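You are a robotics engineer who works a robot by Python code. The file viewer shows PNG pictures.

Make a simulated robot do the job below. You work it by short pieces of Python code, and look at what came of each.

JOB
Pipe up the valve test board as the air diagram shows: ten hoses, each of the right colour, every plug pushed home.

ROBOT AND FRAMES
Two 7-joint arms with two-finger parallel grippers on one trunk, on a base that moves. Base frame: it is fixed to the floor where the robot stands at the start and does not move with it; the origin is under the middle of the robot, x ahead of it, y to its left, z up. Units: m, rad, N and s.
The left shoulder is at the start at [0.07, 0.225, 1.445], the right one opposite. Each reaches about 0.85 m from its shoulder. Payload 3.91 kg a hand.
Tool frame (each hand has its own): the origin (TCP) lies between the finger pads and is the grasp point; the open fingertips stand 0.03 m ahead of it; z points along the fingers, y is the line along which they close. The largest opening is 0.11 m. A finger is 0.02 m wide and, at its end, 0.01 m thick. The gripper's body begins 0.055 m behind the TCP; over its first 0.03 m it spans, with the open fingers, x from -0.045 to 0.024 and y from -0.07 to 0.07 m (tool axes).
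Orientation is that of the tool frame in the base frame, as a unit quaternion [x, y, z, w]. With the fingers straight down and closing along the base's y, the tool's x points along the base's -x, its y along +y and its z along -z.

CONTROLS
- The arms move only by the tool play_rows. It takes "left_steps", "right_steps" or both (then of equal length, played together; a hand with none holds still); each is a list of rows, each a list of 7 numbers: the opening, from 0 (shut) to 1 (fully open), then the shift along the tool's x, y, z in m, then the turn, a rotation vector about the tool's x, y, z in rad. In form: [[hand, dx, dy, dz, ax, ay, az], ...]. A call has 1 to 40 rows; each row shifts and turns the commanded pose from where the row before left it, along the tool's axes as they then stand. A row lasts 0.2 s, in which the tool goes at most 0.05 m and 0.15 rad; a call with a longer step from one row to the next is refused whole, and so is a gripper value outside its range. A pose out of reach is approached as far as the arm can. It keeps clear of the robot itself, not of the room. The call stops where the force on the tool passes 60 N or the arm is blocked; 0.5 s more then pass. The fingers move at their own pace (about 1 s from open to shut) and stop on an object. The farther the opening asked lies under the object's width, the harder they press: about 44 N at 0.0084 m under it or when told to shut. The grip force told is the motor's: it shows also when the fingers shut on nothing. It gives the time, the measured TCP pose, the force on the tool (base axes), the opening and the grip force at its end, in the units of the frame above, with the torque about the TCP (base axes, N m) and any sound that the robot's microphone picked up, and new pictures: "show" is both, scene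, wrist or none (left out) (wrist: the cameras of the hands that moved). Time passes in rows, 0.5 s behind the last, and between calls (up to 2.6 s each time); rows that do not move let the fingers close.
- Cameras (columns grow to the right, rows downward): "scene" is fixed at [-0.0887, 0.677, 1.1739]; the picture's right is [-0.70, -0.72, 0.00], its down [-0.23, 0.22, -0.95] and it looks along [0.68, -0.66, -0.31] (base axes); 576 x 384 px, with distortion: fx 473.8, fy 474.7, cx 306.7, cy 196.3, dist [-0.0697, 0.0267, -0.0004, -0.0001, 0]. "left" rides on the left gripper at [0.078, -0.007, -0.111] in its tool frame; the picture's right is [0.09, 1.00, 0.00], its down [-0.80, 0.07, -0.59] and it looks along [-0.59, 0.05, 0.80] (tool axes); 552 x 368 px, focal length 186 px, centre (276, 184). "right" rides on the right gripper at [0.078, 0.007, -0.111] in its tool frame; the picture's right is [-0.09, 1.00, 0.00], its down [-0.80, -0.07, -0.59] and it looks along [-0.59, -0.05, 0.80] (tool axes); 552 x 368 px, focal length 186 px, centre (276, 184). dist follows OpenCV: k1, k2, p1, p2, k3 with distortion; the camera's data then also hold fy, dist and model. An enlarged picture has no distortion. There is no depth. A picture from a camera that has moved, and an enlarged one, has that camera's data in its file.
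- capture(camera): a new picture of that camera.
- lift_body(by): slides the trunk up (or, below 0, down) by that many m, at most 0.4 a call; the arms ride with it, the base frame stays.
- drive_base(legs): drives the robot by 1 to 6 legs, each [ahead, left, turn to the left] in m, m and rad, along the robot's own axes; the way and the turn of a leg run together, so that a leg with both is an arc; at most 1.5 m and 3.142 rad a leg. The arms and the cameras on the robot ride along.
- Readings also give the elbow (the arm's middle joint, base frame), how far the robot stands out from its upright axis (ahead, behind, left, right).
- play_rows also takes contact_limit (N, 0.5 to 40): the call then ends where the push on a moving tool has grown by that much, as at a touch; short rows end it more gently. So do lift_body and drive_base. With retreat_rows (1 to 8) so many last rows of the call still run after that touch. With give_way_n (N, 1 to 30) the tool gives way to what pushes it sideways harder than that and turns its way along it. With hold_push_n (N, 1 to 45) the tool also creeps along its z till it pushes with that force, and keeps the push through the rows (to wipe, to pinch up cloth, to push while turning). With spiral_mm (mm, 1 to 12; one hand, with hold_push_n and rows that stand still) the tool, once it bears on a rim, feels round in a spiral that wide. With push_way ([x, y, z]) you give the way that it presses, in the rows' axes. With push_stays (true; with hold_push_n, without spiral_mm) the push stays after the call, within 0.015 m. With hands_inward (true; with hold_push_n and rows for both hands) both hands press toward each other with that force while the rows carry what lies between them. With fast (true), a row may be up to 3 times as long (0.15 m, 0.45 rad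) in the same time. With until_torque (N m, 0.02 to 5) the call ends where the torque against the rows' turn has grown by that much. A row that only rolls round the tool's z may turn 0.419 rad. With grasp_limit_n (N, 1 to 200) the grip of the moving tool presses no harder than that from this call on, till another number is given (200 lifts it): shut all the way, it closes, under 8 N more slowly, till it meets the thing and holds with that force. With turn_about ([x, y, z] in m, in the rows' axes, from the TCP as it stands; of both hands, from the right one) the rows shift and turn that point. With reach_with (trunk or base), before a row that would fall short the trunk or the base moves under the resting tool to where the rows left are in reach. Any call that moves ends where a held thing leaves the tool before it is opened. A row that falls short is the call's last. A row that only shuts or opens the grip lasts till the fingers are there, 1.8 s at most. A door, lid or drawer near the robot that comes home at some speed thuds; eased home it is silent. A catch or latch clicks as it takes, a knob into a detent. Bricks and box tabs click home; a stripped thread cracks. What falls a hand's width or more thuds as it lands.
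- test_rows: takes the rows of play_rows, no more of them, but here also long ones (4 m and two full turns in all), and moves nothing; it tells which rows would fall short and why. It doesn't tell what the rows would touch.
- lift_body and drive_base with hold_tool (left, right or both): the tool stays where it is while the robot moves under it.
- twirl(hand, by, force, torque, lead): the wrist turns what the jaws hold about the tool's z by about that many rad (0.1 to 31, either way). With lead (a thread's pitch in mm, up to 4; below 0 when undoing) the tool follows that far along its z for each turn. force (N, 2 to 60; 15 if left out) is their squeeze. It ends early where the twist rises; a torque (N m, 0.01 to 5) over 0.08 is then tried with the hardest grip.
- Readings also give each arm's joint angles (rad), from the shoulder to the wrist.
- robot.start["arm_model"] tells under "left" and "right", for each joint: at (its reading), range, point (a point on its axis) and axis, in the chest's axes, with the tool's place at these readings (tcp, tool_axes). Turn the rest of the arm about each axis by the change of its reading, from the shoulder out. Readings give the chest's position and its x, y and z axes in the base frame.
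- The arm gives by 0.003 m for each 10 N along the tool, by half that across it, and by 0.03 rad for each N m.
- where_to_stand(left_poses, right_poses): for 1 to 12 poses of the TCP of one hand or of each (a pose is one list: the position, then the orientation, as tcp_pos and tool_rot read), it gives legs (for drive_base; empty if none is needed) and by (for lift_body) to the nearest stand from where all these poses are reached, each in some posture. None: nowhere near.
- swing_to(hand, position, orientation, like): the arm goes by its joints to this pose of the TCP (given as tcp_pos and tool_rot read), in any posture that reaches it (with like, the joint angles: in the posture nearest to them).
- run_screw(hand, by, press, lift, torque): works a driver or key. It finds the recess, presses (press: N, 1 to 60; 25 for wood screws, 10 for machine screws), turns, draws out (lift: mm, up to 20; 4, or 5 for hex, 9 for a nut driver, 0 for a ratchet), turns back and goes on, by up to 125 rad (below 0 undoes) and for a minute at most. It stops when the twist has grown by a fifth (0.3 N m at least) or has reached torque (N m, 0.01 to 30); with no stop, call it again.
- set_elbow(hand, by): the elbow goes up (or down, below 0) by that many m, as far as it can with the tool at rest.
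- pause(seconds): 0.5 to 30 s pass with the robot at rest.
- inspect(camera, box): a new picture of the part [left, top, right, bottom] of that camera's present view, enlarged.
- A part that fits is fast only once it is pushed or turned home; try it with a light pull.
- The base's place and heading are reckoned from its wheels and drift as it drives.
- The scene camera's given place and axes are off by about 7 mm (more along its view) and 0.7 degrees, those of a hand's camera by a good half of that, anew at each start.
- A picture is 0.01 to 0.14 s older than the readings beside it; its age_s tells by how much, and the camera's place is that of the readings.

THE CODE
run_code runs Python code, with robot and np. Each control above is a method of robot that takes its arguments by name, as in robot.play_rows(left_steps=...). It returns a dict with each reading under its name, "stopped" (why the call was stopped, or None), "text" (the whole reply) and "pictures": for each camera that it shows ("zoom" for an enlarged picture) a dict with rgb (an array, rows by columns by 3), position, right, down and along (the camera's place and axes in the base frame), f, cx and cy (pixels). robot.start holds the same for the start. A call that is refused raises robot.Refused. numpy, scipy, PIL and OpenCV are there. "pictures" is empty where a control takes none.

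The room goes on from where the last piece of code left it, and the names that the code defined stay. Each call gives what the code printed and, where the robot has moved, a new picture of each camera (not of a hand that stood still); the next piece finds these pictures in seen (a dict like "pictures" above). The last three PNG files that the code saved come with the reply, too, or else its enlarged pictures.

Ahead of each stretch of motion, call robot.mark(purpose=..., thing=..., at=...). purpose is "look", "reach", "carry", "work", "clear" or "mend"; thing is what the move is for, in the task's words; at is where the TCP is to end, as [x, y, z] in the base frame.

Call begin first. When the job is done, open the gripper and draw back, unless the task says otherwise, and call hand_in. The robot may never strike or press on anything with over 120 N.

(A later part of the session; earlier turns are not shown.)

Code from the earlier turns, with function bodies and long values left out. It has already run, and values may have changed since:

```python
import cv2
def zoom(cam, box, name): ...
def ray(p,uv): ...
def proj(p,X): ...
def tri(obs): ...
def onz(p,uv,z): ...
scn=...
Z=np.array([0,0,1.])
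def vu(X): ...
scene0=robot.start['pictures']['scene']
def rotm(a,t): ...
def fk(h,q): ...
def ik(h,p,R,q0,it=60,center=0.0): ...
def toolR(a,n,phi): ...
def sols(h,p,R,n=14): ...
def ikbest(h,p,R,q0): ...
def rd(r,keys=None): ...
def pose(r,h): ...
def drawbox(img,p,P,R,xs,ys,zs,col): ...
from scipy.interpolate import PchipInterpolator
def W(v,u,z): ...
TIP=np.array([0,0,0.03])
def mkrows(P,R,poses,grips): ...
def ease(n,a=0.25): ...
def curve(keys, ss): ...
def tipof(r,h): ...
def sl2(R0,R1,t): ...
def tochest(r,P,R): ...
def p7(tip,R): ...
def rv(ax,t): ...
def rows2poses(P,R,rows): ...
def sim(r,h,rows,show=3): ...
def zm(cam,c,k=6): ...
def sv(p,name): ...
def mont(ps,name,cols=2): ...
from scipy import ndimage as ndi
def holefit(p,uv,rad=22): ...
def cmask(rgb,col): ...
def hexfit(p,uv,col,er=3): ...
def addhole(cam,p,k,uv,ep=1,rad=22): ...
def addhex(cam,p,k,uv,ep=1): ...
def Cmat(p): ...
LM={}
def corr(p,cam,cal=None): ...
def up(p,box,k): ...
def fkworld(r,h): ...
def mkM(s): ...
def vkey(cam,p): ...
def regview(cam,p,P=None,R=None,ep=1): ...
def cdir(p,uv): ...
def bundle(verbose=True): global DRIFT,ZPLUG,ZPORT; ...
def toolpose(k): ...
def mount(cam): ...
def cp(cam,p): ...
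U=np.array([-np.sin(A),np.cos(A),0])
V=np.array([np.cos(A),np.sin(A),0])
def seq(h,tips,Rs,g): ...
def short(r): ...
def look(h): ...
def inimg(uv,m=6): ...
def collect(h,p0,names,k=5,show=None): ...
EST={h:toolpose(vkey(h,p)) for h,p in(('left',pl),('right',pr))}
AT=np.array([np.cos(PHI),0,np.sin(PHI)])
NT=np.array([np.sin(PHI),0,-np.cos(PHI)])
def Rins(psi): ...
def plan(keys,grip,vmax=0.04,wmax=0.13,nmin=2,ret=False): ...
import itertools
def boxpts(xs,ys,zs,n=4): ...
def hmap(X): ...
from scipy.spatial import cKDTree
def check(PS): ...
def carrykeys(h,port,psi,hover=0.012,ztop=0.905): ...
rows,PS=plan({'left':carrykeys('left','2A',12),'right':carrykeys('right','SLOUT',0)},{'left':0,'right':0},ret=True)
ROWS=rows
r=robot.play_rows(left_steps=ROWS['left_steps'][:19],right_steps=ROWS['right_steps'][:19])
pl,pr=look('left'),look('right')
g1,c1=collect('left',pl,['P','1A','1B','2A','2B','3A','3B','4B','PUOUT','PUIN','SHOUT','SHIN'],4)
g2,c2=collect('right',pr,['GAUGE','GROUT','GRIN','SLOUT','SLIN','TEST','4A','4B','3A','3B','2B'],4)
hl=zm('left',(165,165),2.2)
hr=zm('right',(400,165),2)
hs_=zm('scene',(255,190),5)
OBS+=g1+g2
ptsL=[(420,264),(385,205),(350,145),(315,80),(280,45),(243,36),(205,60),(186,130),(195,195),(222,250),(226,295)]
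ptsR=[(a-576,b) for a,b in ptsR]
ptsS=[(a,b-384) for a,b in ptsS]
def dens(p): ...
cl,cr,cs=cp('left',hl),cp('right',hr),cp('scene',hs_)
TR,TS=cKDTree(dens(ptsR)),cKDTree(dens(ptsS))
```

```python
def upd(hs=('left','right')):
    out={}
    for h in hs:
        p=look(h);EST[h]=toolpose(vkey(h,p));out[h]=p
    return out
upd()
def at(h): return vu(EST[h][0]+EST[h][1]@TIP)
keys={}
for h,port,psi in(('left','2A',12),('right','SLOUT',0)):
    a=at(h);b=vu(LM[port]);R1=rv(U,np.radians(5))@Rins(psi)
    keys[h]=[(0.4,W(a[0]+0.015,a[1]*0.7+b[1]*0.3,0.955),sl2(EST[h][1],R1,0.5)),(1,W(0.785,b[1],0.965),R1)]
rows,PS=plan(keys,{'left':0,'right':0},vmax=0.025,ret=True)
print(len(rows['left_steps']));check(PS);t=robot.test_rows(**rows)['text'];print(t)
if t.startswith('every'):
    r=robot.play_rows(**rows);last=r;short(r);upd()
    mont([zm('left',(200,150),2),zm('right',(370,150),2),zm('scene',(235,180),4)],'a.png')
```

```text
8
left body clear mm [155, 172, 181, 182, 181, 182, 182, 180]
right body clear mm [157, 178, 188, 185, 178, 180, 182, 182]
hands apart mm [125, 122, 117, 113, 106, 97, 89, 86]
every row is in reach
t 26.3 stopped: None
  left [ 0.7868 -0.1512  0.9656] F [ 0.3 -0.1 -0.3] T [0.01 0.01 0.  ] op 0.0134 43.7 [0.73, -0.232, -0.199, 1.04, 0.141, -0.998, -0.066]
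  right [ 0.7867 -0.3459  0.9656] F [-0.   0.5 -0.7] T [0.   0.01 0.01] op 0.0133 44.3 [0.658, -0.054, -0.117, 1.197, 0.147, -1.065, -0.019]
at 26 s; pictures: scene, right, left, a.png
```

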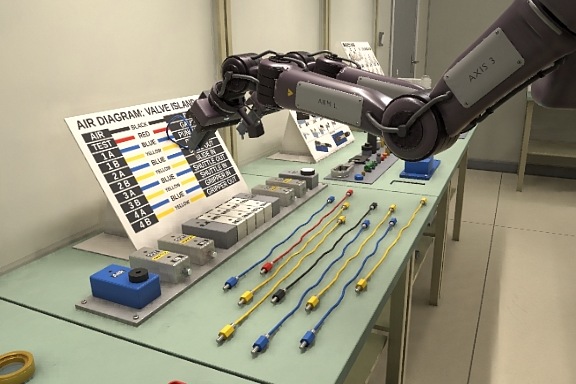

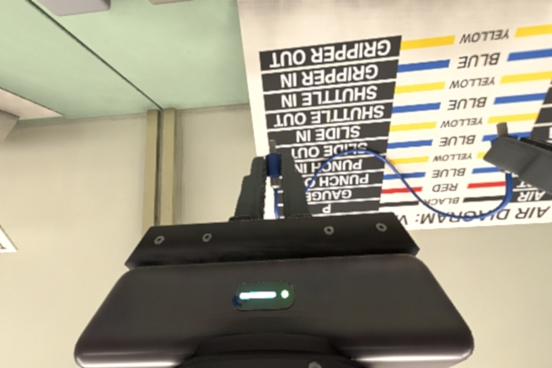

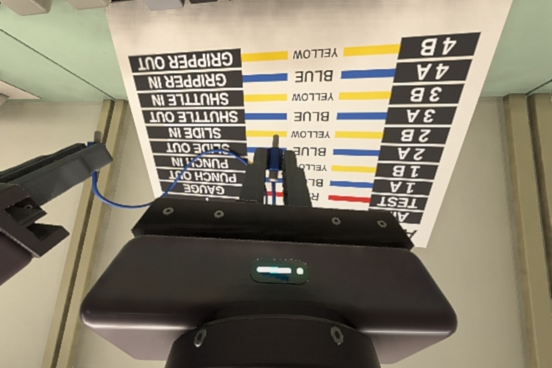

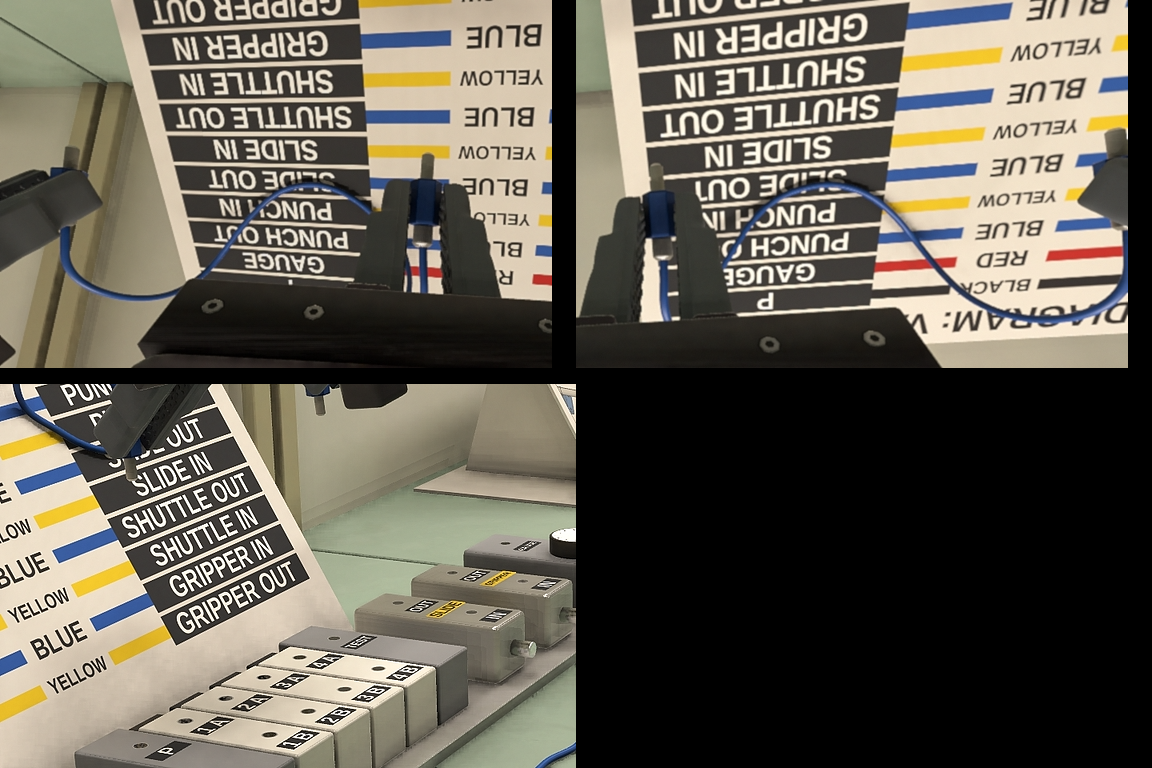

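```python
PSI={'left':12,'right':0};PORT={'left':'2A','right':'SLOUT'}
keys={}
for h in PSI:
    a=at(h);b=vu(LM[PORT[h]]);R1=Rins(PSI[h])
    keys[h]=[(0.7,W(b[0]+0.006,b[1],0.885),R1),(1,W(b[0],b[1],b[2]+0.0225+0.008),R1)]
rows,PS=plan(keys,{'left':0,'right':0},vmax=0.025,ret=True)
print(len(rows['left_steps']));check(PS);t=robot.test_rows(**rows)['text'];print(t)
if t.startswith('every'):
    r=robot.play_rows(**rows);last=r;short(r);pp=upd()
    jL,jR=zm('left',(275,150),6),zm('right',(275,155),6)
    mont([jL,jR,zm('scene',(225,190),4)],'a.png')
```

```text
7
left body clear mm [171, 150, 128, 107, 88, 73, 66]
right body clear mm [172, 151, 129, 108, 88, 73, 66]
hands apart mm [86, 86, 86, 86, 86, 86, 86]
every row is in reach
t 28.2 stopped: None
  left [ 0.7329 -0.1539  0.8558] F [-0.5  0.2  1. ] T [-0.   -0.03 -0.01] op 0.0134 43.9 [0.45, -0.157, -0.323, 1.129, 0.148, -0.73, -0.002]
  right [ 0.734  -0.3473  0.8558] F [0.1 0.1 0. ] T [ 0.04 -0.01 -0.01] op 0.0133 43.5 [0.363, -0.04, -0.126, 1.281, 0.134, -0.775, -0.002]
at 28 s; pictures: scene, right, left, a.png
```

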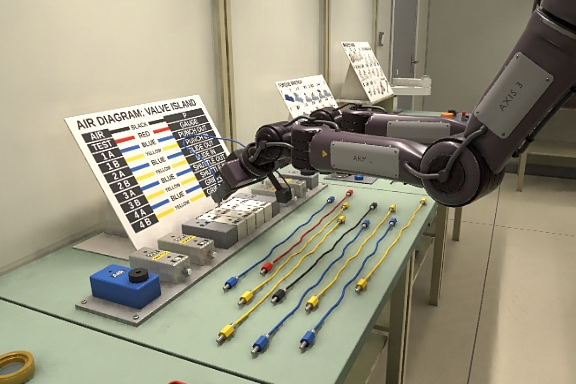

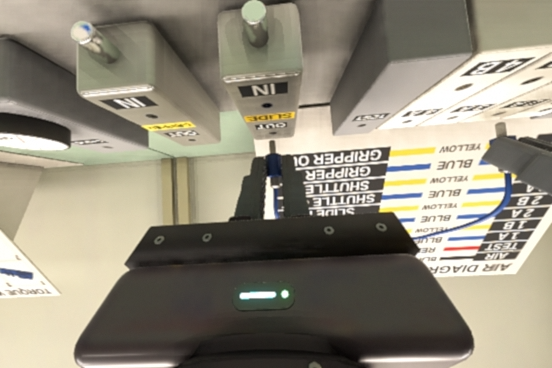

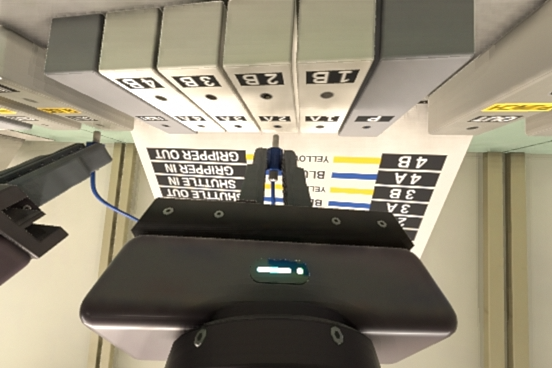

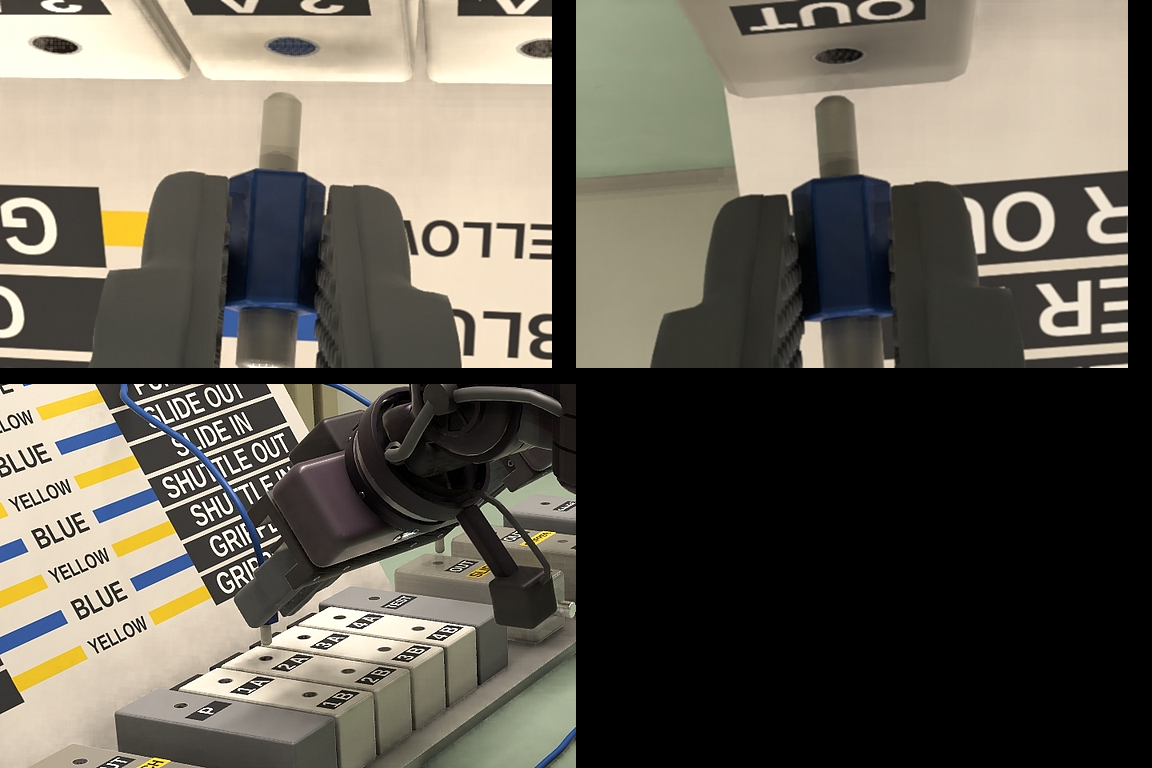

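```python
g1,c1=collect('left',pp['left'],['P','1A','1B','2A','2B','3A','3B','4A','4B','PUOUT'],6);g2,c2=collect('right',pp['right'],['GROUT','GRIN','SLOUT','SLIN','TEST','4A','4B','3B'],6)
mont(c1+c2,'b.png',8)
kS1=zm('scene',proj(cp('scene',scene0),LM['2A'])[0],8);kS2=zm('scene',proj(cp('scene',scene0),LM['SLOUT'])[0],8)
kL=zm('left',(95,135),6);kR=zm('right',(500,125),6)
mont([kS1,kS2,kL,kR],'a.png')
```

```text
at 28 s; pictures: b.png, a.png
```

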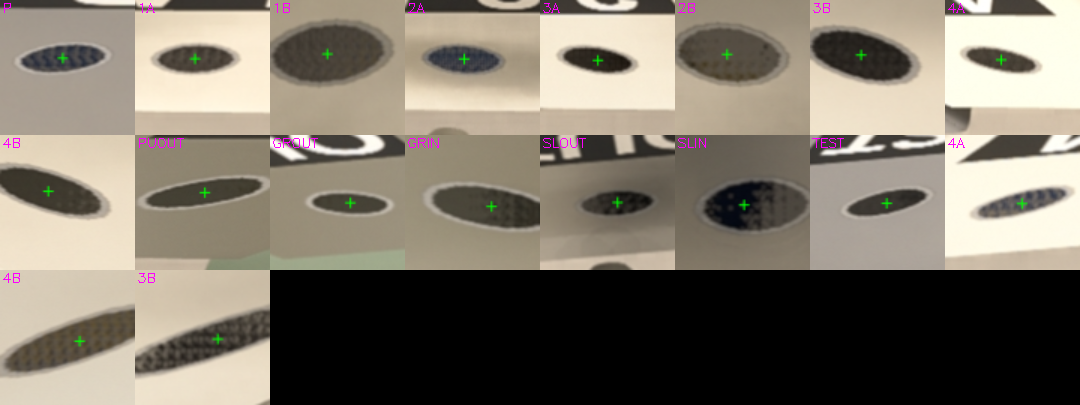

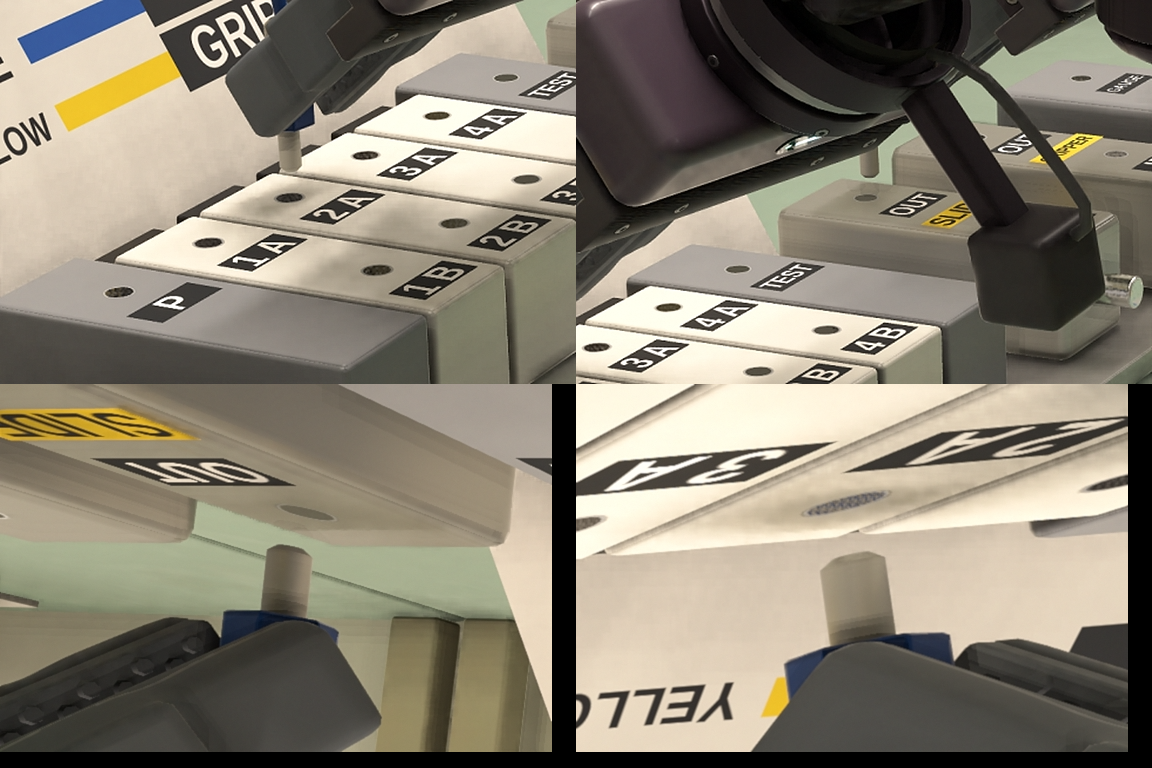

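```python
def samp_(g,uv): return ndi.map_coordinates(g,[uv[...,1],uv[...,0]],order=1,mode='nearest')
TH=np.linspace(0,2*np.pi,48,endpoint=False);CIR=np.cos(TH)[:,None]*V+np.sin(TH)[:,None]*U
RH=0.0032
def ringfit(cam,p,X,r=None,rng_=0.003):
    r=r or RH;c=cp(cam,p);g=cv2.GaussianBlur(p['rgb'].astype(np.float32).mean(2),(0,0),0.7)
    E=proj(c,X+r*CIR);T=np.roll(E,-1,0)-np.roll(E,1,0);w=np.linalg.norm(T,axis=1);N=np.stack([T[:,1],-T[:,0]],1)/w[:,None]
    N*=np.sign(((E-E.mean(0))*N).sum(1))[:,None];w=np.sqrt(w/w.mean())
    def sc(S):
        Q=E[None]+S[:,None];d=samp_(g,Q+1.0*N)-samp_(g,Q-1.0*N);return (np.tanh(d/25)*w).mean(1)/w.mean()
    m=int(rng_*p['f']/((X-c['position'])@c['along']))+2
    S=np.array(list(itertools.product(np.arange(-m,m+.1,1.0),repeat=2)));s=sc(S);b=S[s.argmax()]
    S=b+np.array(list(itertools.product(np.arange(-2,2.01,.2),repeat=2)));s=sc(S);k=s>s.max()-0.03;b=S[k].mean(0)
    return proj(c,X)[0]+b,s.max(),E+b
for r_ in(0.0028,0.003,0.0031,0.0032,0.0033,0.0034): print(r_,[round(ringfit(o[0],o[1],LM[o[2]],r_)[1],2) for o in (g1+g2)])
```

```text
0.0028 [np.float64(0.67), np.float64(0.63), np.float64(0.37), np.float64(0.56), np.float64(0.72), np.float64(0.38), np.float64(0.47), np.float64(0.76), np.float64(0.51), np.float64(0.66), np.float64(0.8), np.float64(0.55), np.float64(0.61), np.float64(0.45), np.float64(0.79), np.float64(0.79), np.float64(0.49), np.float64(0.6)]
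0.003 [np.float64(0.75), np.float64(0.72), np.float64(0.41), np.float64(0.59), np.float64(0.87), np.float64(0.4), np.float64(0.54), np.float64(0.88), np.float64(0.62), np.float64(0.77), np.float64(0.88), np.float64(0.64), np.float64(0.72), np.float64(0.56), np.float64(0.9), np.float64(0.9), np.float64(0.6), np.float64(0.7)]
0.0031 [np.float64(0.81), np.float64(0.84), np.float64(0.42), np.float64(0.66), np.float64(0.92), np.float64(0.4), np.float64(0.6), np.float64(0.92), np.float64(0.68), np.float64(0.82), np.float64(0.94), np.float64(0.72), np.float64(0.79), np.float64(0.58), np.float64(0.93), np.float64(0.94), np.float64(0.69), np.float64(0.76)]
0.0032 [np.float64(0.9), np.float64(0.9), np.float64(0.43), np.float64(0.75), np.float64(0.97), np.float64(0.44), np.float64(0.7), np.float64(0.97), np.float64(0.79), np.float64(0.89), np.float64(0.98), np.float64(0.84), np.float64(0.86), np.float64(0.71), np.float64(0.97), np.float64(0.95), np.float64(0.75), np.float64(0.83)]
0.0033 [np.float64(0.95), np.float64(0.96), np.float64(0.52), np.float64(0.84), np.float64(1.0), np.float64(0.55), np.float64(0.86), np.float64(1.0), np.float64(0.89), np.float64(0.96), np.float64(0.99), np.float64(0.95), np.float64(0.91), np.float64(0.8), np.float64(0.99), np.float64(0.98), np.float64(0.85), np.float64(0.87)]
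0.0034 [np.float64(0.99), np.float64(0.99), np.float64(0.68), np.float64(0.92), np.float64(1.0), np.float64(0.72), np.float64(0.97), np.float64(1.0), np.float64(0.98), np.float64(0.99), np.float64(0.99), np.float64(0.98), np.float64(0.93), np.float64(0.88), np.float64(1.0), np.float64(0.99), np.float64(0.94), np.float64(0.94)]
at 28 s; pictures: none, as the robot has not moved
```

```python
RH=0.0035
def collect(h,p0,names,k=6,smin=0.8):
    got=[];c0=cp(h,p0);crops=[]
    todo=[n for n in names if (LM[n]-c0['position'])@c0['along']>0.03 and inimg(proj(c0,LM[n])[0],12)]
    while todo:
        p=zm(h,proj(c0,LM[todo[0]])[0],k);c=cp(h,p);first=todo[0]
        for n in list(todo):
            uv=proj(c,LM[n])[0]
            if n==first or (60<uv[0]<492 and 35<uv[1]<333):
                todo.remove(n);q,s,E=ringfit(h,p,LM[n]);ok=s>smin
                im=p['rgb'].copy()
                for e in E[::3]: cv2.circle(im,tuple(np.round(e).astype(int)),1,(0,255,0) if ok else (255,0,0),-1)
                im=cv2.getRectSubPix(im,(130,80),(float(uv[0]),float(uv[1])));cv2.putText(im,'%s %.2f'%(n,s),(2,12),0,0.45,(255,0,255));crops.append(im)
                if ok: got.append((h,p,n,q,0.0006,1))
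    return got,crops
for o in g1+g2:
    q,s,E=ringfit(o[0],o[1],LM[o[2]]);print(o[2],round(s,2),(q-o[3]).round(1),end='; ')
    if s>0.8: OBS.append((o[0],o[1],o[2],q,0.0006,1))
print();bundle()
for h in PSI: EST[h]=toolpose(vkey(h,pp[h]))
def relobs(cam,p,uv,port):
    q,s,E=ringfit(cam,p,LM[port]);c=cp(cam,p);return (c,np.array(uv)+proj(c,LM[port])[0]-q)
for h,obs in(('left',[('left',jL,(282.5,95.5)),('right',kR,(275,170)),('scene',kS1,(290,169.5))]),('right',[('right',jR,(259,98)),('left',kL,(288,163.5)),('scene',kS2,(293.5,176))])):
    X,e=tri([relobs(c,p,uv,PORT[h]) for c,p,uv in obs]);P,R=EST[h];xt=R.T@(X-P)-TIP
    print(h,'stem-hole',vu(X-LM[PORT[h]])*1000,e,'in hand a,y,n',np.array([xt@AT,xt[1],xt@NT])*1000,'axis',vu(R@AT))
```

```text
P 0.99 [-0.3  0.2]; 1A 1.0 [-0.1  0.2]; 1B 0.85 [-0.1  0.6]; 2A 0.95 [-0.4  0.1]; 3A 1.0 [-0.1  0.2]; 2B 0.86 [1.3 1.3]; 3B 0.99 [0.5 0.7]; 4A 1.0 [0.3 0.2]; 4B 0.99 [0.7 0.5]; PUOUT 0.99 [-0.9  0.3]; GROUT 0.99 [0.2 0.1]; GRIN 0.98 [0.4 0.4]; SLOUT 0.93 [-0.8  0.5]; SLIN 0.91 [7.8 0.8]; TEST 1.0 [-0.3  0.2]; 4A 1.0 [-0.4  0.3]; 4B 0.96 [-1.4  0.8]; 3B 0.96 [-2.9  1.3]; 
left [ 1.   1.5 -8.1 -1.1  0.8  2.4] +- [0.1 0.4 0.4 1.2 1.  0.7]
right [ 1.2 -4.5 -5.1 -1.1  3.9 -1.1] +- [0.1 0.4 0.4 1.2 0.9 0.7]
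scene [-6.5  2.  17.6  8.1 11.5 12. ] +- [1.4 1.5 1.7 1.2 1.3 1.8]
drift [-0.0037 -0.001   0.0047] zport,zplug [0.826  0.7878] [0.0005 0.0006] cost 56.4 156
rms mm 0.41 [('scene', 'b2R', 2.2), ('scene', 'b1R', 1.7), ('scene', 'r1R', 1.4), ('scene', 'b4R', 1.0), ('scene', 'y3R', 0.9), ('scene', 'y1R', 0.9)]
hand feat mrad [0.2 0.1 0.1 0.2 0.1 0.1 0.  0.1 0.7 1.2 0.8 1.2 0.7 1.2 0.5 1.2 1.8 2.8 2.5 2.2 3.2 0.9 2.3 3.5] {'s1': array([ 0.0238,  0.0453, -0.0641]), 's2': array([ 0.0239,  0.0248, -0.0642]), 'pad': array([0.0098, 0.0008, 0.0293]), 'step': array([0.0097, 0.0144, 0.0009])}
left stem-hole [-0.4489 -0.8045  7.7135] [0.0001, 0.0002, 0.0001] in hand a,y,n [22.3405  0.0086 -0.6308] axis [-0.0022  0.0003 -1.    ]
right stem-hole [-1.3752 -0.9345  6.914 ] [0.0001, 0.0002, 0.0001] in hand a,y,n [22.2503  0.0101  0.1781] axis [-0.0053  0.0026 -1.    ]
at 28 s; pictures: none, as the robot has not moved
```

```python
STEM={'left':TIP+0.02234*AT-0.0006*NT,'right':TIP+0.02225*AT+0.0002*NT}
def stem(h): return EST[h][0]+EST[h][1]@STEM[h]
def insrows(h,depths,nlat=2):
    P,R=EST[h];s0=stem(h);hole=LM[PORT[h]];R1=Rins(PSI[h]);ps=[]
    for i,d in enumerate(depths):
        w=min(1,(i+1)/nlat);s=s0*(1-w)+hole*w;s[2]=hole[2]-d;Rw=sl2(R,R1,w);ps.append((s-Rw@STEM[h],Rw))
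    return mkrows(P,R,ps,[0]*len(ps))
dep=[-0.005,-0.003,-0.002,-0.001]+list(np.arange(0,0.0121,0.001))
robot.mark(purpose='work',thing='push blue hose plugs into 2A and SLIDE OUT',at=(LM['2A']-0.012*Z-Rins(12)@STEM['left']).tolist())
r=robot.play_rows(left_steps=insrows('left',dep),right_steps=insrows('right',dep),contact_limit=5);last=r;short(r);pp=upd()
for h in PSI: print(h,vu(stem(h)-LM[PORT[h]])*1000)
mont([zm('left',(275,150),6),zm('right',(275,155),6),zm('scene',proj(cp('scene',scene0),LM['2A'])[0],8)],'a.png')
```

```text
t 31.4 stopped: stopped in row 14 (left hand): the force on the tool changed by as much as was asked; the commanded pose now lies on the row's line, as far along as the tool got
  left [ 0.7329 -0.1525  0.8434] F [ 1.3 -0.5 -1.7] T [ 0.01 -0.06 -0.01] op 0.0134 44.3 [0.45, -0.157, -0.319, 1.091, 0.141, -0.686, 0.003]
  right [ 0.7329 -0.3474  0.8431] F [-1.1  2.3  1. ] T [ 0.08 -0.01  0.03] op 0.0133 43.7 [0.361, -0.042, -0.127, 1.246, 0.133, -0.73, 0.002]
  stopped in row 14 (left hand) : the force on the tool changed by as much as was asked; the commanded pose now lies on the row's line, as far along as the tool got
left [ 0.0314 -0.5104 -5.3728]
right [-0.7574 -0.2699 -4.259 ]
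at 31 s; pictures: scene, right, left, a.png
```

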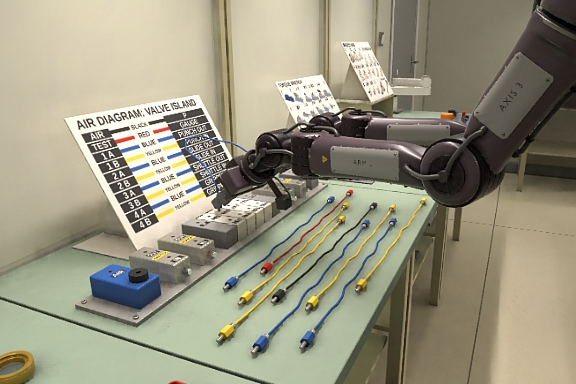

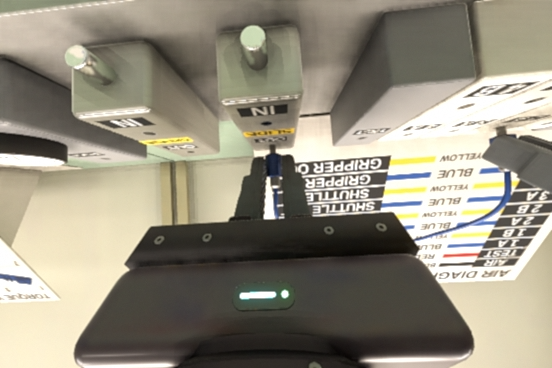

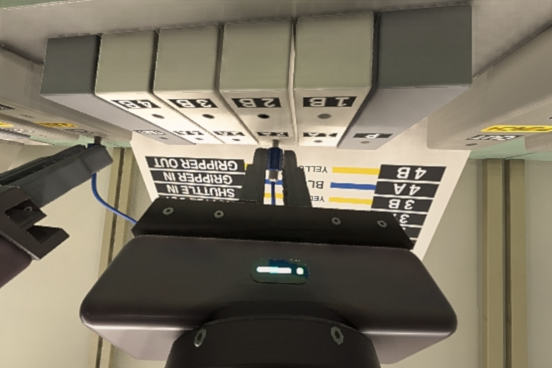

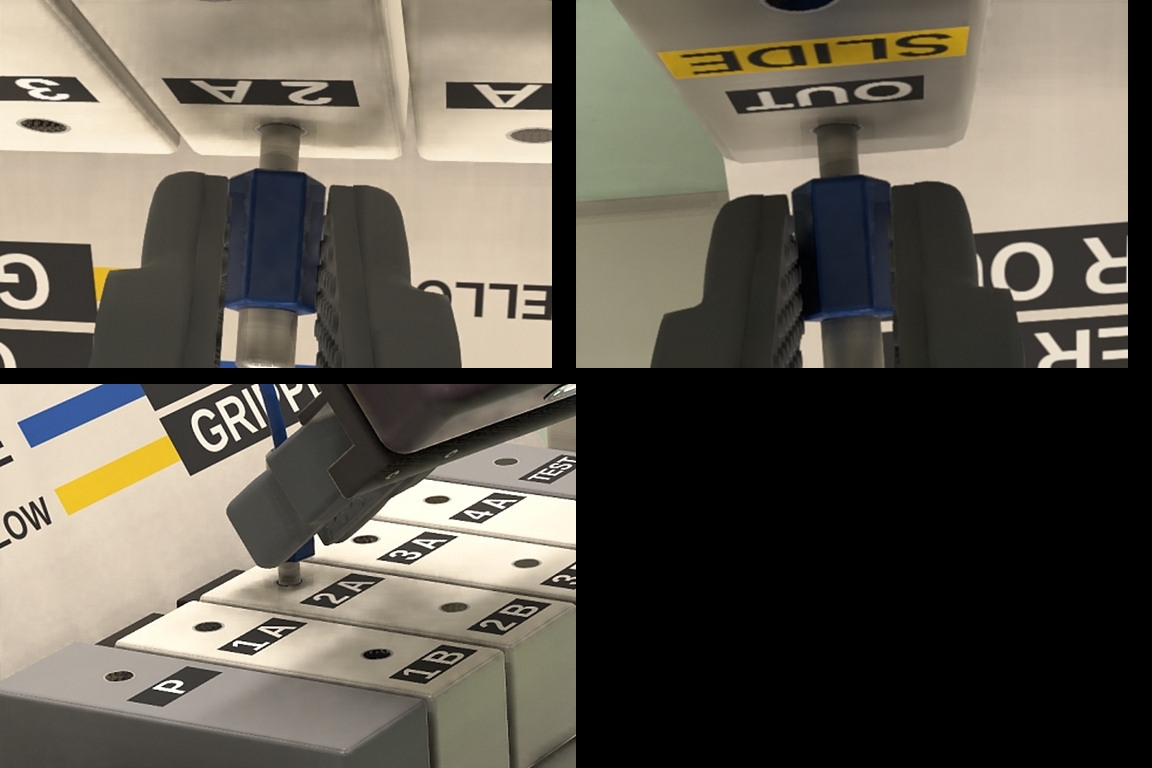

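```python
def axrows(ds,g=0.0): return [[g]+[float(x) for x in d*AT]+[0.0,0.0,0.0] for d in ds]
for k in range(2):
    r=robot.play_rows(left_steps=axrows([0.001]*4+[0,0]),right_steps=axrows([0.001]*4+[0,0]),contact_limit=25);last=r;short(r);pp=upd()
    for h in PSI: print(h,vu(stem(h)-LM[PORT[h]])*1000)
    if k==0: m1=[zm('left',(275,150),6),zm('right',(275,155),6)]
    if r['stopped']: break
mont(m1+[zm('left',(275,150),6),zm('right',(275,155),6)],'a.png')
```

```text
t 32.8 stopped: None
  left [ 0.733  -0.1528  0.8415] F [ 2.6 -0.4  2.9] T [ 0.02 -0.19 -0.01] op 0.0134 44.2 [0.454, -0.159, -0.323, 1.08, 0.147, -0.681, 0.003]
  right [ 0.734  -0.3464  0.842 ] F [-1.4  1.7  4.4] T [ 0.05 -0.06  0.  ] op 0.0133 44.1 [0.365, -0.042, -0.127, 1.234, 0.131, -0.721, 0.002]
left [ 0.0115  0.0628 -6.0927]
right [ 0.5603  0.4438 -6.4278]
t 34.2 stopped: None
  left [ 0.7334 -0.1525  0.8409] F [2.4 1.2 5.3] T [-0.02 -0.24  0.01] op 0.0134 44.1 [0.457, -0.159, -0.321, 1.068, 0.147, -0.667, 0.005]
  right [ 0.7339 -0.3466  0.8404] F [-1.3  1.5  8.2] T [ 0.08 -0.13  0.02] op 0.0133 44.3 [0.367, -0.042, -0.126, 1.225, 0.129, -0.707, 0.003]
left [ 0.0367 -0.2124 -7.3202]
right [ 0.2412  0.1647 -7.7512]
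at 34 s; pictures: scene, right, a.png
```

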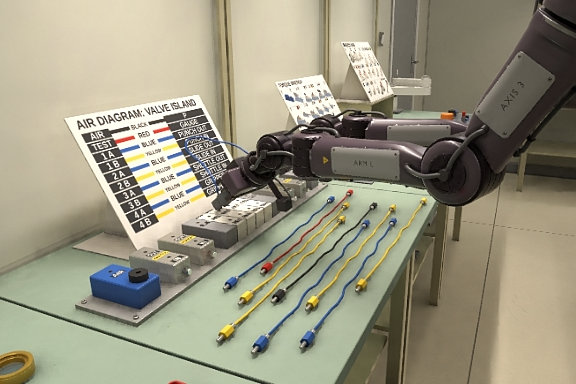

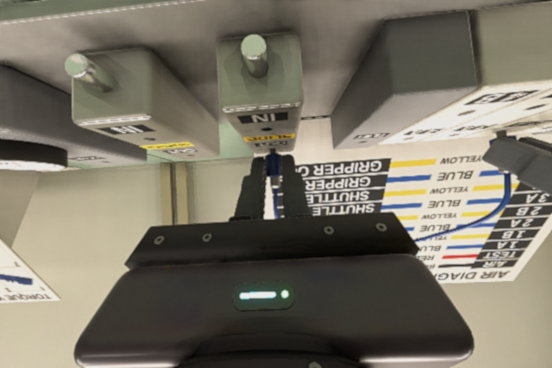

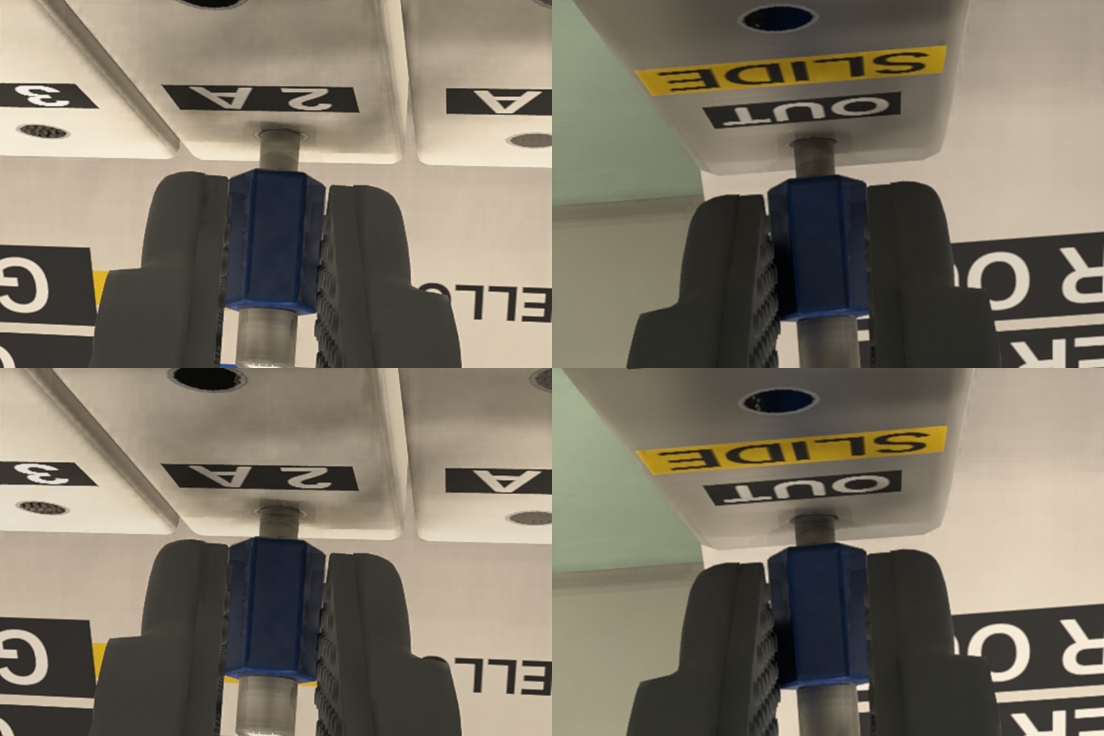

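```python
r=robot.play_rows(left_steps=axrows([0]*8),right_steps=axrows([0]*8),hold_push_n=18,push_way=AT.tolist());last=r;print(r['text'][:600]);short(r);pp=upd()
for h in PSI: print(h,vu(stem(h)-LM[PORT[h]])*1000,vu(EST[h][1]@AT))
mont([zm('left',(275,150),6),zm('right',(275,155),6),zm('scene',proj(cp('scene',scene0),LM['2A'])[0],8)],'a.png')
```

```text
t: 36.0
left_tcp_pos: [0.7153, 0.1218, 0.8532]
left_tool_rot: [-0.075, 0.898, 0.037, 0.432]
left_wrist_force: [-0.9, 1.6, 18.3]
left_mean force: [0.93, 1.47, 12.84]
left_ft_torque: [0.09, -0.26, 0.03]
left_opening: 0.0134
left_grip_force: 44.2
left_joint angles: [0.466, -0.162, -0.316, 1.025, 0.141, -0.621, 0.012]
left_elbow: [0.2114, 0.0805, 1.0141]
right_tcp_pos: [0.7874, -0.0622, 0.8544]
right_tool_rot: [-0.168, 0.885, 0.081, 0.427]
right_wrist_force: [-4.2, -1.0, 18.7]
right_mean force: [-2.19, -0.11, 13.08]
right_ft_torque: [0.16, -0.18, 0.0]
right_opening: 0.0133
right_grip_force: 44.2
r
t 36.0 stopped: None
  left [ 0.7334 -0.1524  0.8345] F [-0.3  1.8 18.3] T [-0.01 -0.27  0.03] op 0.0134 44.2 [0.466, -0.162, -0.316, 1.025, 0.141, -0.621, 0.012]
  right [ 0.7339 -0.3452  0.8357] F [-4.3  0.6 18.7] T [ 0.08 -0.23  0.  ] op 0.0133 44.2 [0.374, -0.042, -0.124, 1.185, 0.127, -0.667, 0.009]
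  heard : snap, snap
left [  0.4311   0.2402 -13.1967] [ 0.0232 -0.0034 -0.9997]
right [  0.9657   1.4728 -12.47  ] [ 0.0262 -0.0008 -0.9997]
at 36 s; pictures: scene, right, left, a.png
```

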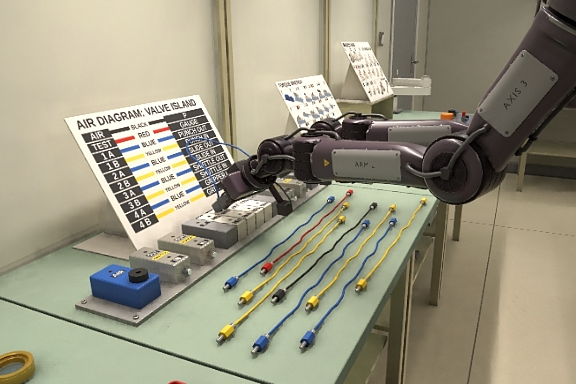

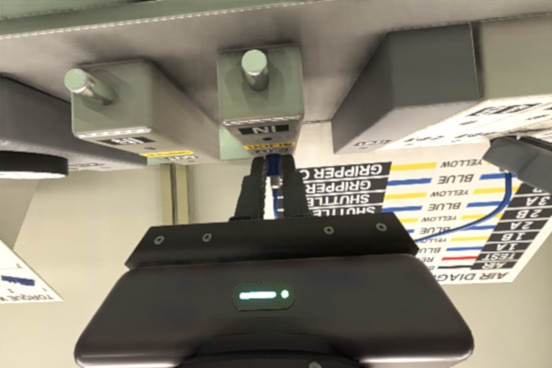

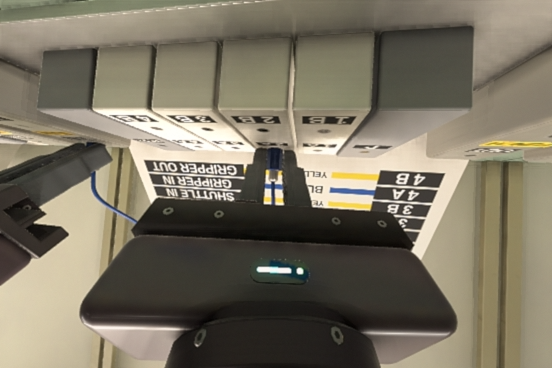

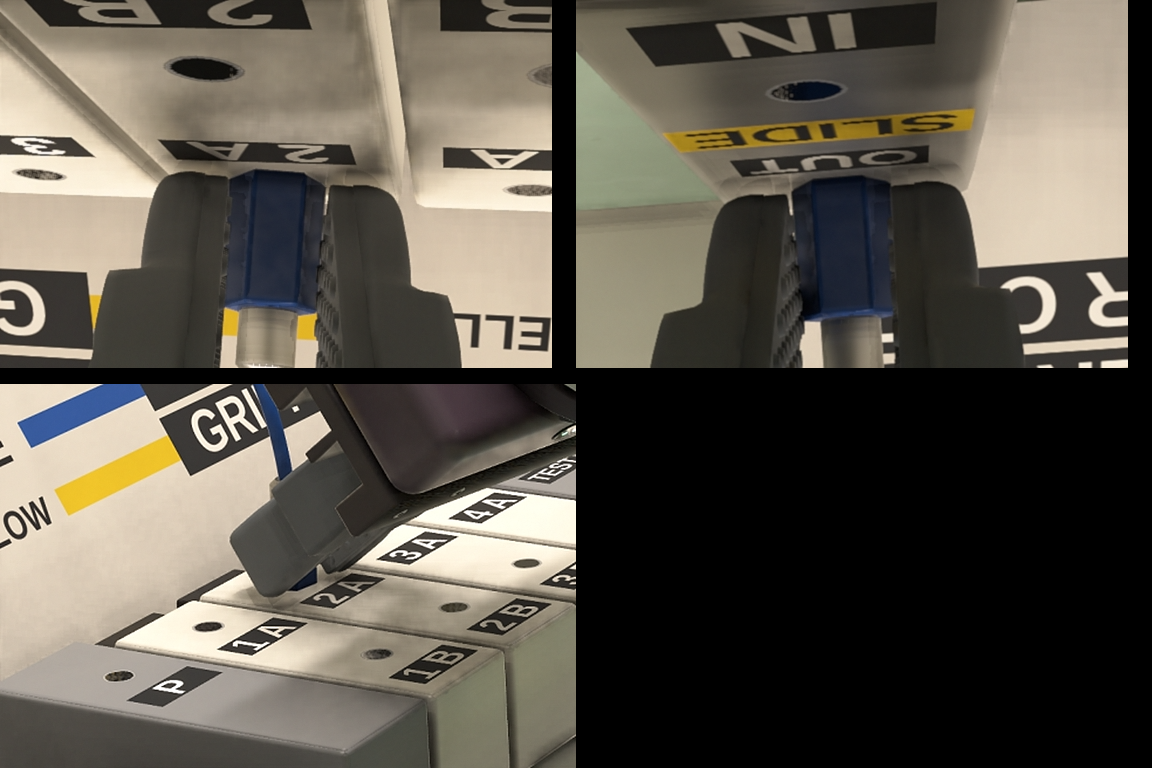

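```python
r=robot.pause(seconds=0.5);last=r;short(r);print(r.get('left_mean force'),r.get('right_mean force'))
```

```text
t 36.5 stopped: None
  left [ 0.7334 -0.1523  0.8345] F [-0.6  2.8 18.7] T [ 0.05 -0.31  0.05] op 0.0134 44.0 [0.466, -0.162, -0.316, 1.025, 0.141, -0.621, 0.012]
  right [ 0.7339 -0.3452  0.8356] F [-4.3  0.4 18.1] T [ 0.04 -0.22  0.01] op 0.0133 44.2 [0.374, -0.042, -0.124, 1.185, 0.127, -0.667, 0.009]
[-1.42, 1.43, 18.17] [-4.03, -1.72, 17.38]
at 37 s; pictures: scene
```

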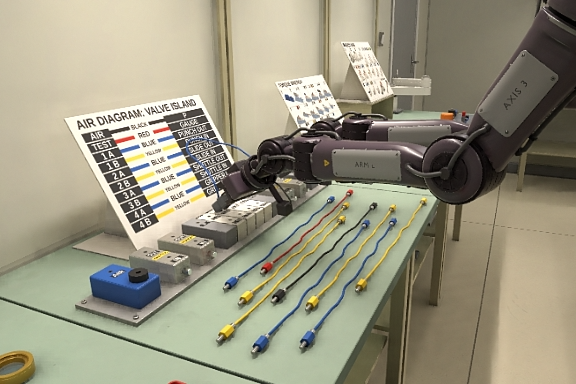

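```python
robot.mark(purpose='work',thing='try the blue hose plugs with a light pull',at=last['left_tcp_pos'])
r=robot.play_rows(left_steps=axrows([0]*6),right_steps=axrows([0]*6),hold_push_n=4,push_way=(-AT).tolist());last=r;short(r);pp=upd()
for h in PSI: print(h,vu(stem(h)-LM[PORT[h]])*1000,vu(EST[h][1]@AT))
mont([zm('left',(275,150),6),zm('right',(275,155),6)],'a.png')
```

```text
t 37.9 stopped: None
  left [ 0.7341 -0.1534  0.8381] F [ 3.1 -1.5 -7.4] T [-0.05  0.07 -0.02] op 0.0134 43.8 [0.449, -0.159, -0.319, 1.087, 0.145, -0.693, 0.003]
  right [ 0.7346 -0.3465  0.8367] F [ 5.   1.  -7.9] T [ 0.11 -0.04  0.06] op 0.0133 44.0 [0.36, -0.04, -0.127, 1.239, 0.131, -0.728, 0.002]
left [  0.6248  -0.272  -10.4475] [-0.011   0.0008 -0.9999]
right [  0.1254   0.6121 -11.473 ] [-0.0052 -0.0012 -1.    ]
at 38 s; pictures: scene, left, a.png
```

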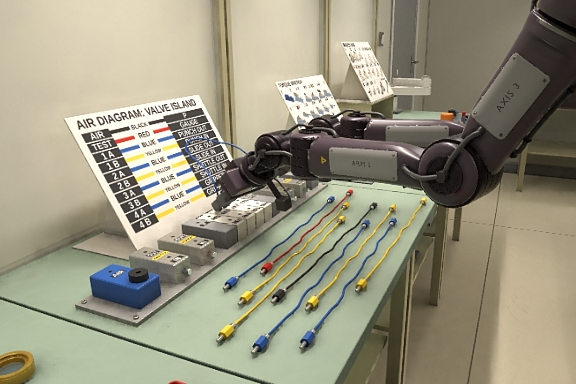

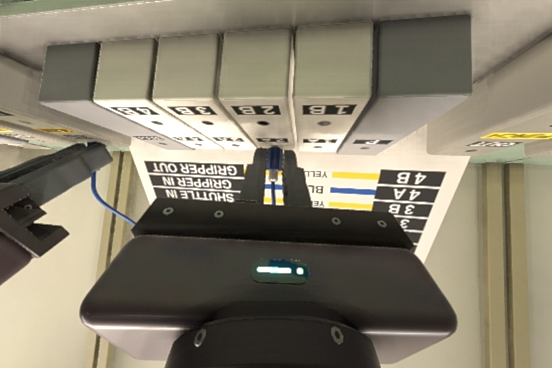

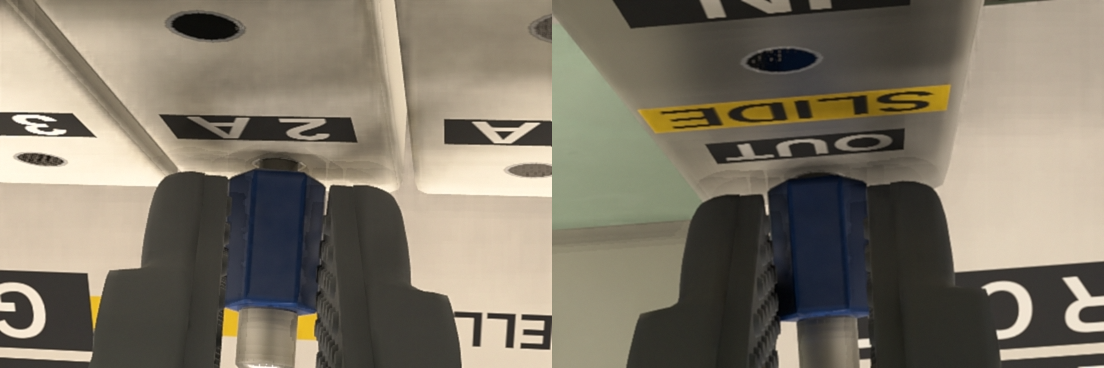

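```python
r=robot.play_rows(left_steps=axrows([0.002]*3+[0,0]),right_steps=axrows([0.002]*3+[0,0]));last=r;short(r);pp=upd()
for h in PSI: print(h,vu(stem(h)-LM[PORT[h]])*1000,vu(EST[h][1]@AT))
mont([zm('left',(275,150),6),zm('right',(275,155),6)],'a.png')
```

```text
t 39.0 stopped: None
  left [ 0.7345 -0.1525  0.8376] F [1.6 0.6 4.4] T [-0.02 -0.14 -0.01] op 0.0134 43.9 [0.452, -0.159, -0.319, 1.068, 0.143, -0.663, 0.007]
  right [ 0.7343 -0.3466  0.8367] F [1.8 2.1 2.4] T [ 0.09 -0.13  0.04] op 0.0133 43.8 [0.363, -0.04, -0.126, 1.222, 0.126, -0.702, 0.005]
left [  0.4999  -0.1665 -10.4555] [ 0.0069 -0.0017 -1.    ]
right [  0.7104   0.7098 -10.81  ] [ 0.0088 -0.0016 -1.    ]
at 39 s; pictures: scene, a.png
```

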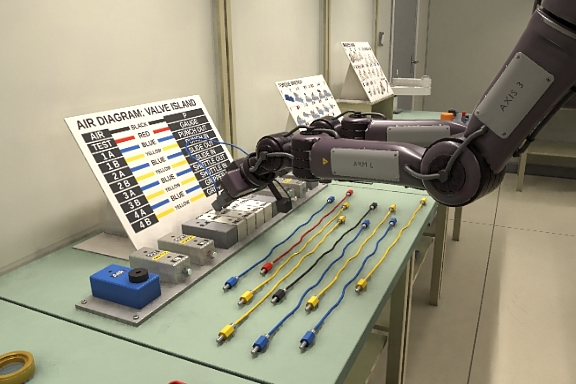

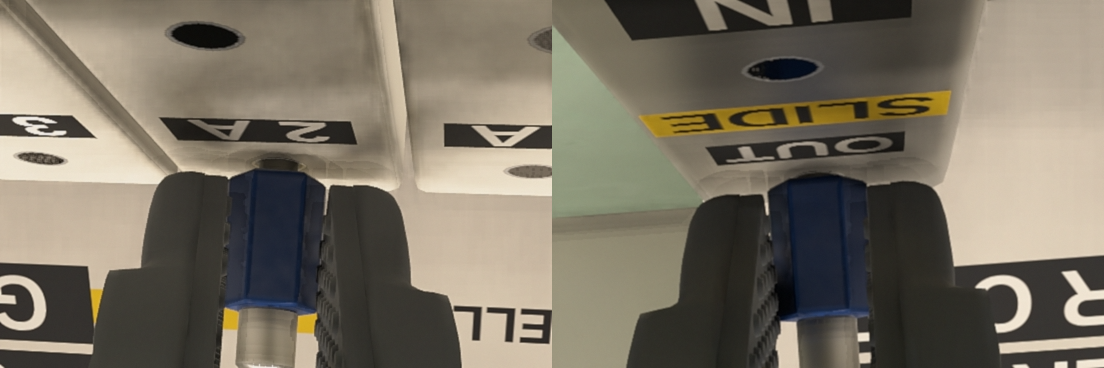

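```python
robot.mark(purpose='mend',thing='push blue hose plugs home again after the pull',at=(LM['2A']-0.0123*Z-Rins(12)@STEM['left']).tolist())
r=robot.play_rows(left_steps=axrows([0]*7),right_steps=axrows([0]*7),hold_push_n=18,push_way=AT.tolist());last=r;short(r);pp=upd()
for h in PSI: print(h,vu(stem(h)-LM[PORT[h]])*1000,vu(EST[h][1]@AT))
m1=[zm('left',(275,150),6),zm('right',(275,155),6)]
r=robot.play_rows(left_steps=axrows([-0.003]*3+[0,0]),right_steps=axrows([-0.003]*3+[0,0]));last=r;short(r);pp=upd()
for h in PSI: print(h,vu(stem(h)-LM[PORT[h]])*1000,vu(EST[h][1]@AT))
mont(m1+[zm('left',(275,150),6),zm('right',(275,155),6)],'a.png')
```

```text
t 40.6 stopped: None
  left [ 0.7338 -0.1516  0.8349] F [-1.9  2.5 18.2] T [-0.   -0.28  0.03] op 0.0134 43.8 [0.468, -0.162, -0.316, 1.021, 0.141, -0.618, 0.012]
  right [ 0.7337 -0.3463  0.8353] F [-4.3 -0.2 18. ] T [ 0.04 -0.24  0.08] op 0.0133 43.7 [0.375, -0.042, -0.124, 1.182, 0.126, -0.661, 0.009]
left [  1.4304   0.6127 -13.1362] [ 0.0252 -0.0051 -0.9997]
right [  0.5226   0.5896 -12.9778] [ 0.0272 -0.001  -0.9996]
t 41.7 stopped: None
  left [ 0.7338 -0.1522  0.8353] F [0.5 0.8 7.6] T [ 0.   -0.15  0.  ] op 0.0134 44.1 [0.459, -0.161, -0.318, 1.049, 0.143, -0.651, 0.009]
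  right [ 0.734  -0.3463  0.8353] F [-0.1  0.3  5.2] T [ 0.07 -0.16  0.03] op 0.0133 44.0 [0.365, -0.042, -0.126, 1.21, 0.126, -0.689, 0.007]
left [  0.4772   0.0353 -13.3575] [ 0.0062 -0.0023 -1.    ]
right [  0.3976   0.981  -13.0144] [ 0.0137  0.0002 -0.9999]
at 42 s; pictures: scene, a.png
```

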